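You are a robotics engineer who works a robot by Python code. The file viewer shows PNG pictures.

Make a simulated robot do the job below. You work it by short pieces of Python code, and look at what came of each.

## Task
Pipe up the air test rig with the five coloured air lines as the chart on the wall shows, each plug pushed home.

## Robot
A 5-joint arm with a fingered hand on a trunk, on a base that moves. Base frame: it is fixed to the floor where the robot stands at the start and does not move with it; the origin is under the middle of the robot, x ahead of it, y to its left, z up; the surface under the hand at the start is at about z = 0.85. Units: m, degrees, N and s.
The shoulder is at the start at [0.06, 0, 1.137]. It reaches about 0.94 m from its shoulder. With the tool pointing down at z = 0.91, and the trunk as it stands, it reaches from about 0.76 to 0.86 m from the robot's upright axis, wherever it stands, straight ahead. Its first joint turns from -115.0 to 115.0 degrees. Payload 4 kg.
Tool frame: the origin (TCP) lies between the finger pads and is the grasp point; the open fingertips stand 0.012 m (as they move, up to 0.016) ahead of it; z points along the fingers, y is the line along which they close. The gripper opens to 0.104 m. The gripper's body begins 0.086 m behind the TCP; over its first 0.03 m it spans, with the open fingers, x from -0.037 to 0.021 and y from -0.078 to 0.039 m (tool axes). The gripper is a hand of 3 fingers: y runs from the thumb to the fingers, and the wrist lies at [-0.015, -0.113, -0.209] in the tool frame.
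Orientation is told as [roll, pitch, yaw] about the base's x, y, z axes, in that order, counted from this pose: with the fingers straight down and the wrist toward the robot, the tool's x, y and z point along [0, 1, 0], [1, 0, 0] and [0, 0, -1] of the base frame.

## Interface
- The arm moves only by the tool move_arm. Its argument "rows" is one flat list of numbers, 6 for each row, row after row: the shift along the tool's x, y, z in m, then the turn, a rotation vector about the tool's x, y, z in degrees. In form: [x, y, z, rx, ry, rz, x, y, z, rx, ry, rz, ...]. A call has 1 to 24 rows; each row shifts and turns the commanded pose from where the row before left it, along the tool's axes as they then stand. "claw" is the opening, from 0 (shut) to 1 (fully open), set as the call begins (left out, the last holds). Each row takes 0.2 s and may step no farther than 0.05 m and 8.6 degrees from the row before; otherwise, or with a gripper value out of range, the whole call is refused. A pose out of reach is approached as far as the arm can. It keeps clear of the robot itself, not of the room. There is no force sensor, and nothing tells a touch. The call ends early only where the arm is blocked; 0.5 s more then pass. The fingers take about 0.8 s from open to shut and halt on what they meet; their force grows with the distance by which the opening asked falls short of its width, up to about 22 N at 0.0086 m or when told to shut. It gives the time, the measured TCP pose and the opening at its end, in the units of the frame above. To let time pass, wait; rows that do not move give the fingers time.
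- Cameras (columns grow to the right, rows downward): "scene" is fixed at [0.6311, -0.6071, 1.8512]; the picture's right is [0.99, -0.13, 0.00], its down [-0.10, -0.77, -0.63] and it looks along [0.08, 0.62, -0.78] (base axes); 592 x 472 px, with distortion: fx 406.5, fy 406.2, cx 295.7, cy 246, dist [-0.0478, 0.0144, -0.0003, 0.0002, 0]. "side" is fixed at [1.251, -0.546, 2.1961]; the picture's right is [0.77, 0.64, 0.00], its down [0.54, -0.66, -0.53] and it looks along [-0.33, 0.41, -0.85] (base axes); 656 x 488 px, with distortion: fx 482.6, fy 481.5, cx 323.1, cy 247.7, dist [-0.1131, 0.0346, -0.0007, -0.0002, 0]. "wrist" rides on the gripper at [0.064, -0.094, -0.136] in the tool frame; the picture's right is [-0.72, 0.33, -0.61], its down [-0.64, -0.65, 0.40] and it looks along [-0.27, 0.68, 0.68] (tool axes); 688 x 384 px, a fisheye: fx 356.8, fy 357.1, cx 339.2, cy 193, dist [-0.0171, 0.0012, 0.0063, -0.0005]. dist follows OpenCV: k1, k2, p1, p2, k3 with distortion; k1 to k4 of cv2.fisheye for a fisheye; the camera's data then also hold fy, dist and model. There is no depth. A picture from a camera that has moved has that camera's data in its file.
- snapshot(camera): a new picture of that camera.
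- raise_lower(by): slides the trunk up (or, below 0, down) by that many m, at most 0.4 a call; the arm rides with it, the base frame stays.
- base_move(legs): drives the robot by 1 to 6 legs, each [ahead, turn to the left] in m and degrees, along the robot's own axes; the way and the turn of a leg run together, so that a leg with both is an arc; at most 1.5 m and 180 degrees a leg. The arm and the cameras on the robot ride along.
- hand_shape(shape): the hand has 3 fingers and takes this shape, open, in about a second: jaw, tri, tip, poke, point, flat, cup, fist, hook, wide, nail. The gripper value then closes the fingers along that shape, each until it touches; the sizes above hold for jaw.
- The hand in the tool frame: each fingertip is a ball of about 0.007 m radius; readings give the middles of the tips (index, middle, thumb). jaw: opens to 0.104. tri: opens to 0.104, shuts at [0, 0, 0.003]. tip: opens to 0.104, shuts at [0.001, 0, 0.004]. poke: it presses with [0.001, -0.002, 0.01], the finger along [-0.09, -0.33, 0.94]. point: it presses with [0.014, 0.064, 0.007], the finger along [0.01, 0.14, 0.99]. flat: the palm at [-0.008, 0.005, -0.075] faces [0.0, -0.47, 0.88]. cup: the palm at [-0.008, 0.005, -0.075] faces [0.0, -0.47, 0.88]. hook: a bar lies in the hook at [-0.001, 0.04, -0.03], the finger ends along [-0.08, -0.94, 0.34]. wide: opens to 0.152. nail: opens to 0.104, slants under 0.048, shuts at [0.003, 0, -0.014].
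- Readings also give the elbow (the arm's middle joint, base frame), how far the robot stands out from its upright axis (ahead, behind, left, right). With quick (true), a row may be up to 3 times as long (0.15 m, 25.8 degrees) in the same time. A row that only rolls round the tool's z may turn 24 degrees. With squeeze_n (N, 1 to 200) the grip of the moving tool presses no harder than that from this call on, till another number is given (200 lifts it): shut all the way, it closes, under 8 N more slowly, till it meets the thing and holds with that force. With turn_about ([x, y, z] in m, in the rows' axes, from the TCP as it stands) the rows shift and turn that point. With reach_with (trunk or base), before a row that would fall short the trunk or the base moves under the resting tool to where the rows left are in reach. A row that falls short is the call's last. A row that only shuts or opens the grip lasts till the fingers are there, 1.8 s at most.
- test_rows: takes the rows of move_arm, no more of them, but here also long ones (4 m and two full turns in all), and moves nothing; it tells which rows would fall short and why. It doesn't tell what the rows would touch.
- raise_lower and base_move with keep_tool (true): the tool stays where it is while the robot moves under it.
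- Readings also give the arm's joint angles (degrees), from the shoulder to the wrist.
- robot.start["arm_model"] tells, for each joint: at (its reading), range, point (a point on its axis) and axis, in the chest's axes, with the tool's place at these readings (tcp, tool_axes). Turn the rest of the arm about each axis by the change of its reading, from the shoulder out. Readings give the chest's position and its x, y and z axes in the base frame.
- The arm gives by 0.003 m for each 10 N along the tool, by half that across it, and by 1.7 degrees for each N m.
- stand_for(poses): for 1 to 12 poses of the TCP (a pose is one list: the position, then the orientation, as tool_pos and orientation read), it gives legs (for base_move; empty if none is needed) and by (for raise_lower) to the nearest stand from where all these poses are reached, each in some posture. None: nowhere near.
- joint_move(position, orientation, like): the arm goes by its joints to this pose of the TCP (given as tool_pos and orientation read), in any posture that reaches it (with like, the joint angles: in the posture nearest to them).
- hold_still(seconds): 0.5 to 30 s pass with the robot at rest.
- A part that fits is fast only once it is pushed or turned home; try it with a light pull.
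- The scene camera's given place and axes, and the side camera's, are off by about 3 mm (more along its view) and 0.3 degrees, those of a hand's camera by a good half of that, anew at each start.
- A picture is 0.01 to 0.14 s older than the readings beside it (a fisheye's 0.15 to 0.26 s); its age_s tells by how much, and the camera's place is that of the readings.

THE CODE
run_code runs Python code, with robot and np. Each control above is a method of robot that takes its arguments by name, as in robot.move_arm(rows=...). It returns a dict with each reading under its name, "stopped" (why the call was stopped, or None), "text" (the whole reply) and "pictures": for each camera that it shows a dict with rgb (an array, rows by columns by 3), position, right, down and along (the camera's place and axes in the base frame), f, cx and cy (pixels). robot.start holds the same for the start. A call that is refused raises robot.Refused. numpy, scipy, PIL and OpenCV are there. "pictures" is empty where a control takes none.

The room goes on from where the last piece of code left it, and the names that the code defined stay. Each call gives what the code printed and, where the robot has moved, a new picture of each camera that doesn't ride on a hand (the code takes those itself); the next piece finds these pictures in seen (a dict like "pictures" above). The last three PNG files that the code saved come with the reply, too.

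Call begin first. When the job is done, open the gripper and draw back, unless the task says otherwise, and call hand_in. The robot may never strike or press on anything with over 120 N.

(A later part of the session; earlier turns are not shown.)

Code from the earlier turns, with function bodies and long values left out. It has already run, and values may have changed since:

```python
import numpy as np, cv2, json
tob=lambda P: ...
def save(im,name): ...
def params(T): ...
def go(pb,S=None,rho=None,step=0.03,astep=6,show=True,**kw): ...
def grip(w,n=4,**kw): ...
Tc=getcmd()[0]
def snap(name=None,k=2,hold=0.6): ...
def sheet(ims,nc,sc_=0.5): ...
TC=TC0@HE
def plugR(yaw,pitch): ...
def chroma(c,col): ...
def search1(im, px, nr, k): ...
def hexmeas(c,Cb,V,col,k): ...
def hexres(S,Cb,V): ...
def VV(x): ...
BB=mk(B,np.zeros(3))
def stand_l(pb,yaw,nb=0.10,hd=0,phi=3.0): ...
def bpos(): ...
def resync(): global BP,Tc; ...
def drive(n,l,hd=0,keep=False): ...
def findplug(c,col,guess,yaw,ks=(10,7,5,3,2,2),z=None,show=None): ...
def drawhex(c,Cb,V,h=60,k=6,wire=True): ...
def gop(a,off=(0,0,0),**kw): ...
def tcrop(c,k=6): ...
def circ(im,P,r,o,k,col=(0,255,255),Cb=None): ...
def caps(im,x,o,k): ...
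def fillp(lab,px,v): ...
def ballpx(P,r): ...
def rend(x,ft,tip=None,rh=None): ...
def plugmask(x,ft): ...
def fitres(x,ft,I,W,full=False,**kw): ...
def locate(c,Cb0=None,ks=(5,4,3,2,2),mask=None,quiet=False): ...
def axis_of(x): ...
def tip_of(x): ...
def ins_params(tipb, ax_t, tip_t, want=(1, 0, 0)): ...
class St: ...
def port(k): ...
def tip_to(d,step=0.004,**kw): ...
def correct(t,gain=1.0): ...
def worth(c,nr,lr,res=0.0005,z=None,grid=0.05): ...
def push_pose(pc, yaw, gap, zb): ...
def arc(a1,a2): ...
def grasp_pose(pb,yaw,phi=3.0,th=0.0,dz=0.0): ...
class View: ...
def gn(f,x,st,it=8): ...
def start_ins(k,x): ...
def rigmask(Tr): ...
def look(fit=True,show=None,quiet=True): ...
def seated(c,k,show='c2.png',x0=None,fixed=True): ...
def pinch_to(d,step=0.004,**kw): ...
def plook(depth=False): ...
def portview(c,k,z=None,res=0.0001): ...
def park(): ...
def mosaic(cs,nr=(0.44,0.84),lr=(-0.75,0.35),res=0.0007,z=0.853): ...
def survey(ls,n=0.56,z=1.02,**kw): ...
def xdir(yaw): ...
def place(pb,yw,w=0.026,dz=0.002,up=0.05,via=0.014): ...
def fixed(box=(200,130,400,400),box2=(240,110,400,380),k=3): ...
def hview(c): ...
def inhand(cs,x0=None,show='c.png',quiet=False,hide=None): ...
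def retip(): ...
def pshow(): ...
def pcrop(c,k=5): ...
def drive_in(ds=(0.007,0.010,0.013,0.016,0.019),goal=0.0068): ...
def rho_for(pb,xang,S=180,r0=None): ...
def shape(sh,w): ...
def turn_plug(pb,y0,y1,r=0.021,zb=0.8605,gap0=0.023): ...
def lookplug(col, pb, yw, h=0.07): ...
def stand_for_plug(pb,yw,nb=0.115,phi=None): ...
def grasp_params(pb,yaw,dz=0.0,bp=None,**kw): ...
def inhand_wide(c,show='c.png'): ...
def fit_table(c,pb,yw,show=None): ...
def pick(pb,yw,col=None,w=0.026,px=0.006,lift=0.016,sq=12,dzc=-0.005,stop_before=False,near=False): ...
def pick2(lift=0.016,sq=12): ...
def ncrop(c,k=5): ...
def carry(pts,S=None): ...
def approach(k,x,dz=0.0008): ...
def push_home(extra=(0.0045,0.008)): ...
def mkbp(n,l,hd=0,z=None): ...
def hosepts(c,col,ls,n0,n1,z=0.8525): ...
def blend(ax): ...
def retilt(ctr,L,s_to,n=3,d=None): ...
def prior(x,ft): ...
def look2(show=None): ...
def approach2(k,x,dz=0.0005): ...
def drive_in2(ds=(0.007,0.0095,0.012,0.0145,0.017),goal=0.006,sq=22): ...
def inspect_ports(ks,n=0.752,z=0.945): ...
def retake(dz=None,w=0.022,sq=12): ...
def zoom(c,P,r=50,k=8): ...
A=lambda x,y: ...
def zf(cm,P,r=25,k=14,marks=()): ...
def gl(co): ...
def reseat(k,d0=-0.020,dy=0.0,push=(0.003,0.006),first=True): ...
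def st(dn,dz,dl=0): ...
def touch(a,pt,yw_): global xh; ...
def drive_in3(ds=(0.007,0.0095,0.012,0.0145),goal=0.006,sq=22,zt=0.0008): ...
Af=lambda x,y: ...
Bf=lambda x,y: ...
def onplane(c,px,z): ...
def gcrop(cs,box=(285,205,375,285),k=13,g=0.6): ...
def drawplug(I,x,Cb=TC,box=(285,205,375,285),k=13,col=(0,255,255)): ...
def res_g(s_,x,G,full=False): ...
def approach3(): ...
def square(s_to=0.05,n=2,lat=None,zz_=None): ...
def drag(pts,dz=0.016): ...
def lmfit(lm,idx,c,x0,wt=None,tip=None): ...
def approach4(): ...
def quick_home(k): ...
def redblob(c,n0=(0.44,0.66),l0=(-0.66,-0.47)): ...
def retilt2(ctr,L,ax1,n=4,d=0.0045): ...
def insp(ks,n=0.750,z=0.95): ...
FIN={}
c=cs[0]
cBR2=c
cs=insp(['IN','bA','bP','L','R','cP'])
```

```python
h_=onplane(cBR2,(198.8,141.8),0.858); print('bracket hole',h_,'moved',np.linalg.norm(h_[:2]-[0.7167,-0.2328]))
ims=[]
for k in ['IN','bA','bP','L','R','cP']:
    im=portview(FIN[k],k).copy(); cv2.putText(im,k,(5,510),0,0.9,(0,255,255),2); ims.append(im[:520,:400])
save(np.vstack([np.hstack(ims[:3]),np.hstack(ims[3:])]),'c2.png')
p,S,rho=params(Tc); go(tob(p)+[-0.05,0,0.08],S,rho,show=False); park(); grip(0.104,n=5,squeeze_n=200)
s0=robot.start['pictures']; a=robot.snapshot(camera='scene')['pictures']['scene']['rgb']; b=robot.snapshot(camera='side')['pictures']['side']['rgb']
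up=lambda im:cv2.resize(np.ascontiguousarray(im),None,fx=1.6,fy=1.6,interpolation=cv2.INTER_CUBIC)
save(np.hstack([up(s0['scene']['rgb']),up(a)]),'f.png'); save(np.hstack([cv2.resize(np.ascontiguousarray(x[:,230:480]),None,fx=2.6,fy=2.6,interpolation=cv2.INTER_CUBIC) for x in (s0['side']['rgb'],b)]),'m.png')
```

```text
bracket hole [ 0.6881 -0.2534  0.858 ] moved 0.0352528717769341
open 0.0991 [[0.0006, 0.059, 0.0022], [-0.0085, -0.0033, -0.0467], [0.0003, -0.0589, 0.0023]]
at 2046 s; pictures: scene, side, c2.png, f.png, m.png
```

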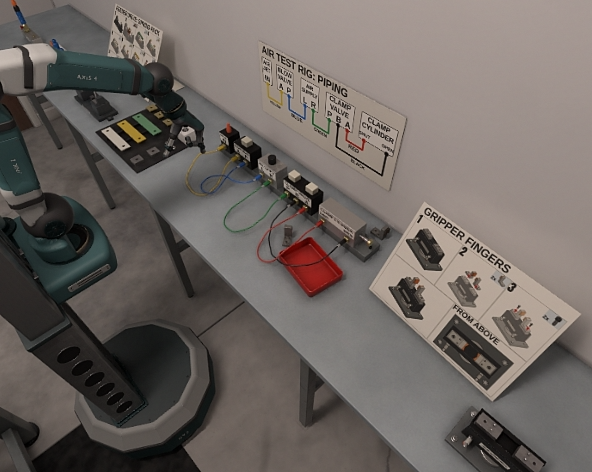

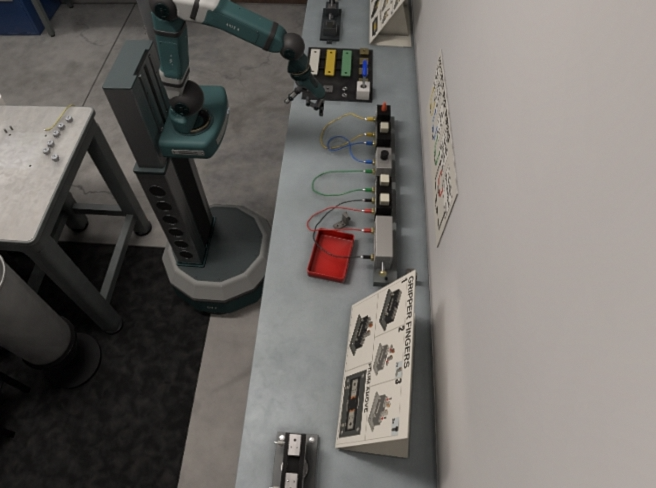

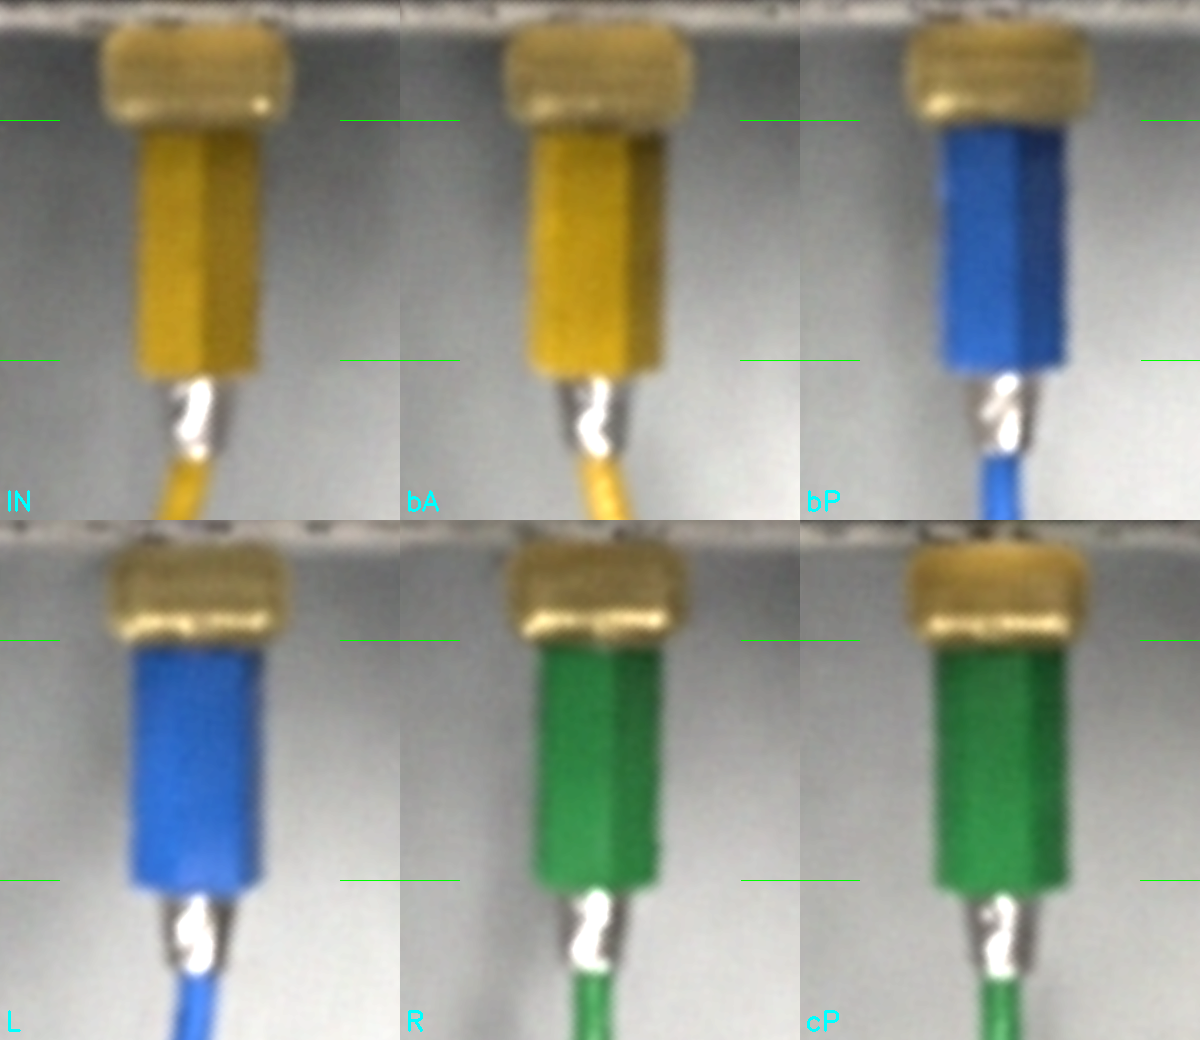

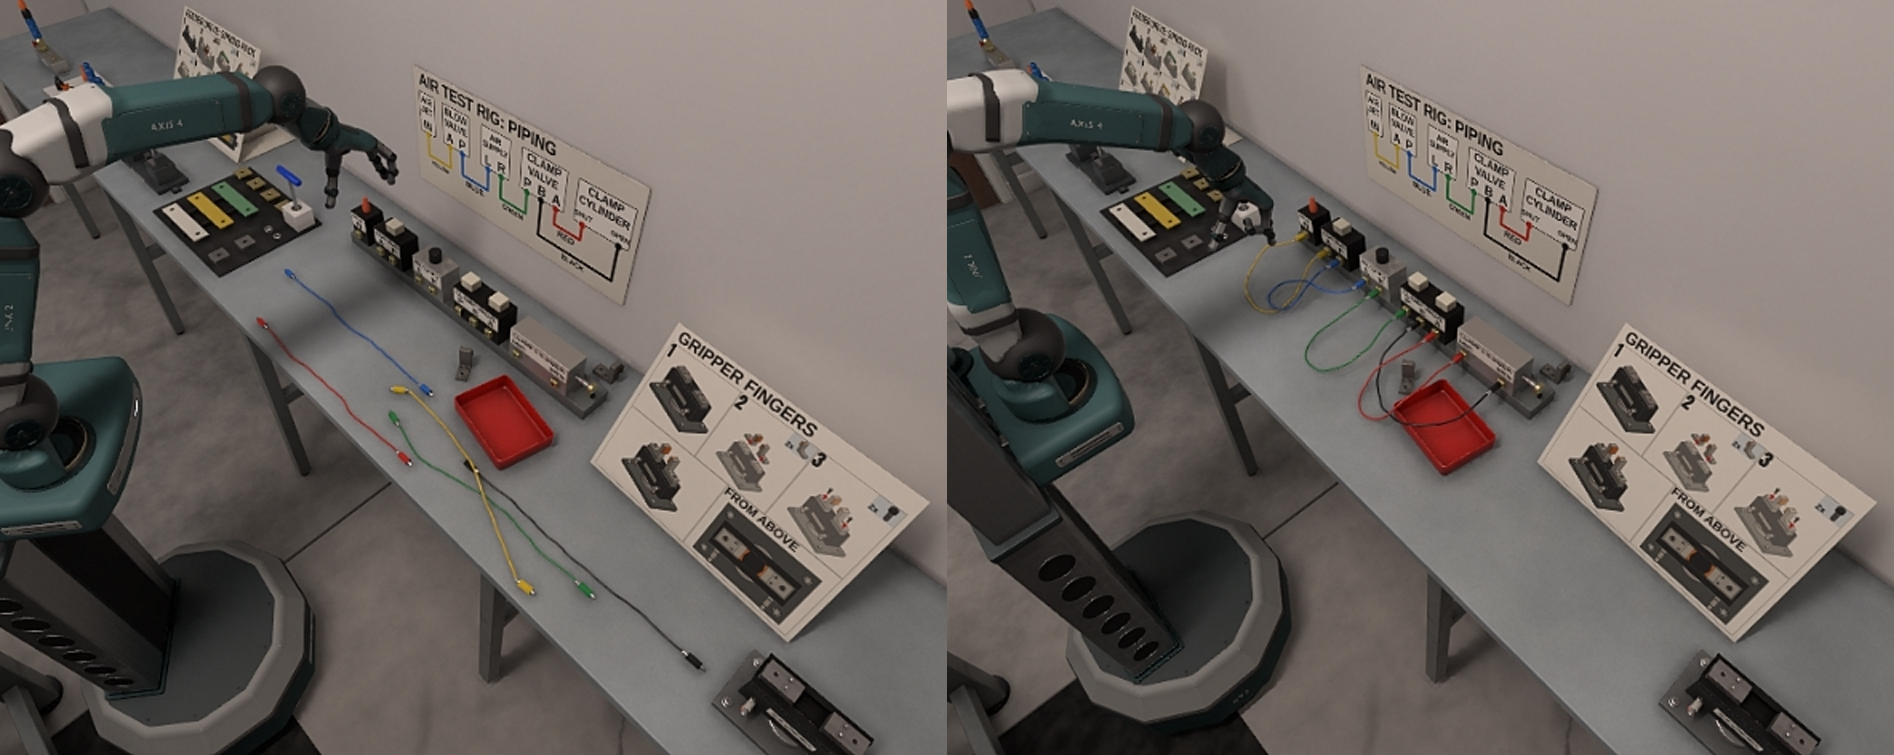

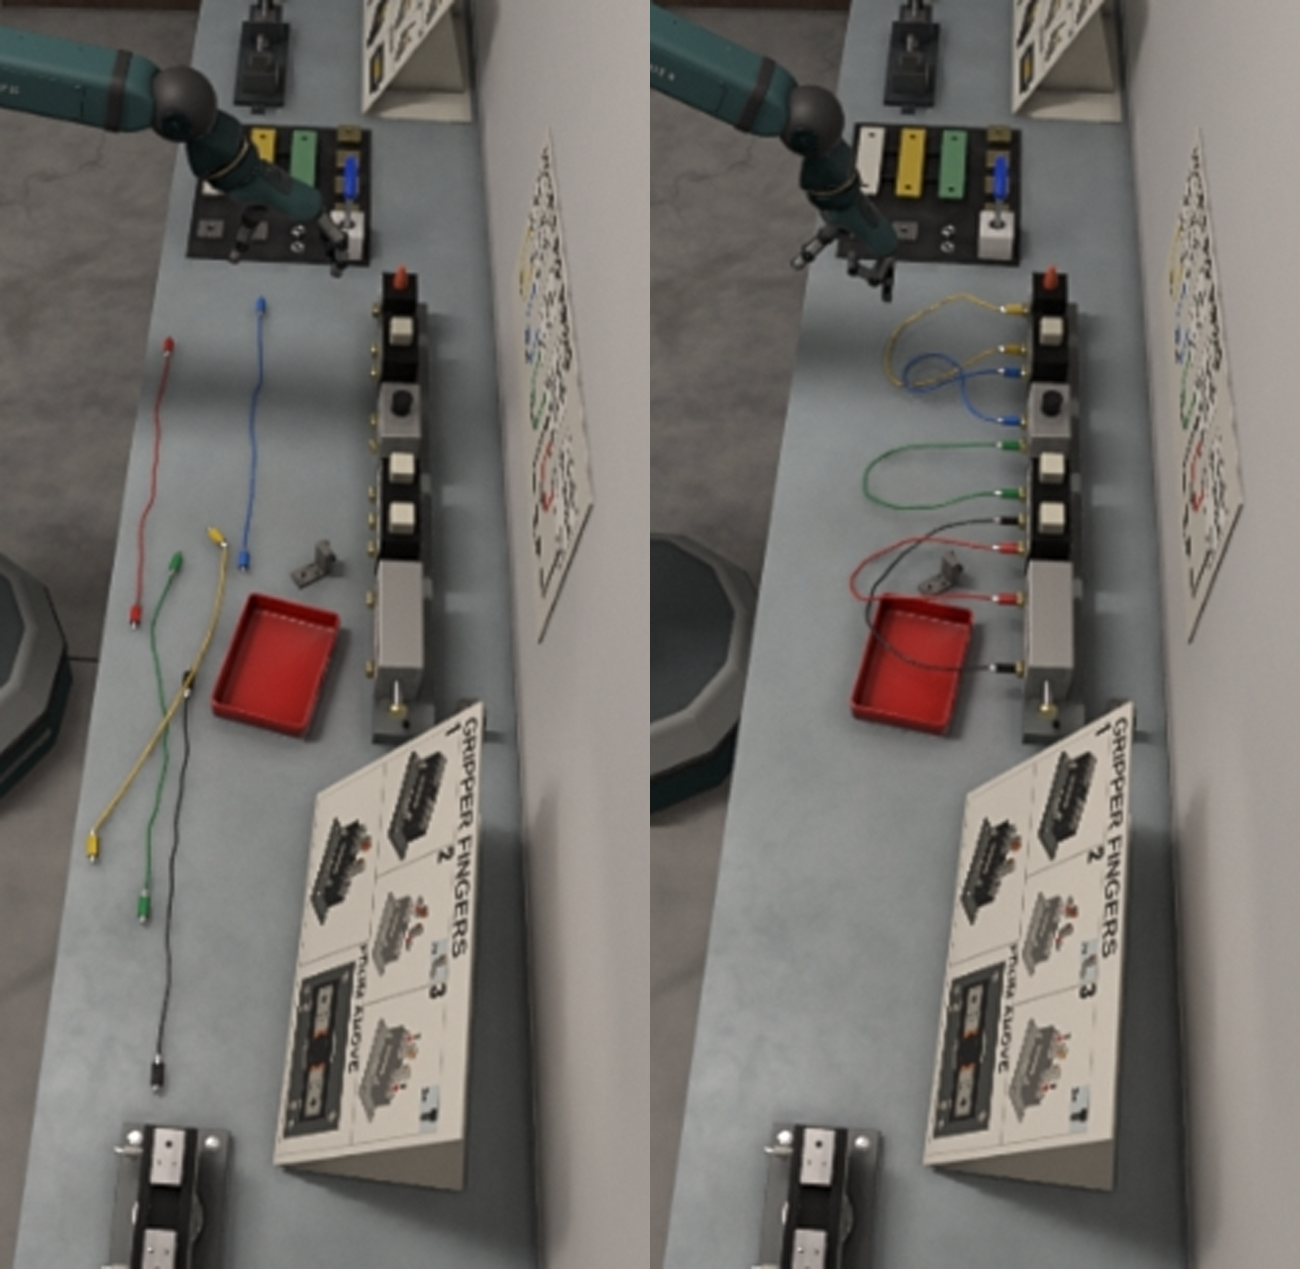

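Request:
hand_in()

```text
Handed in.
```

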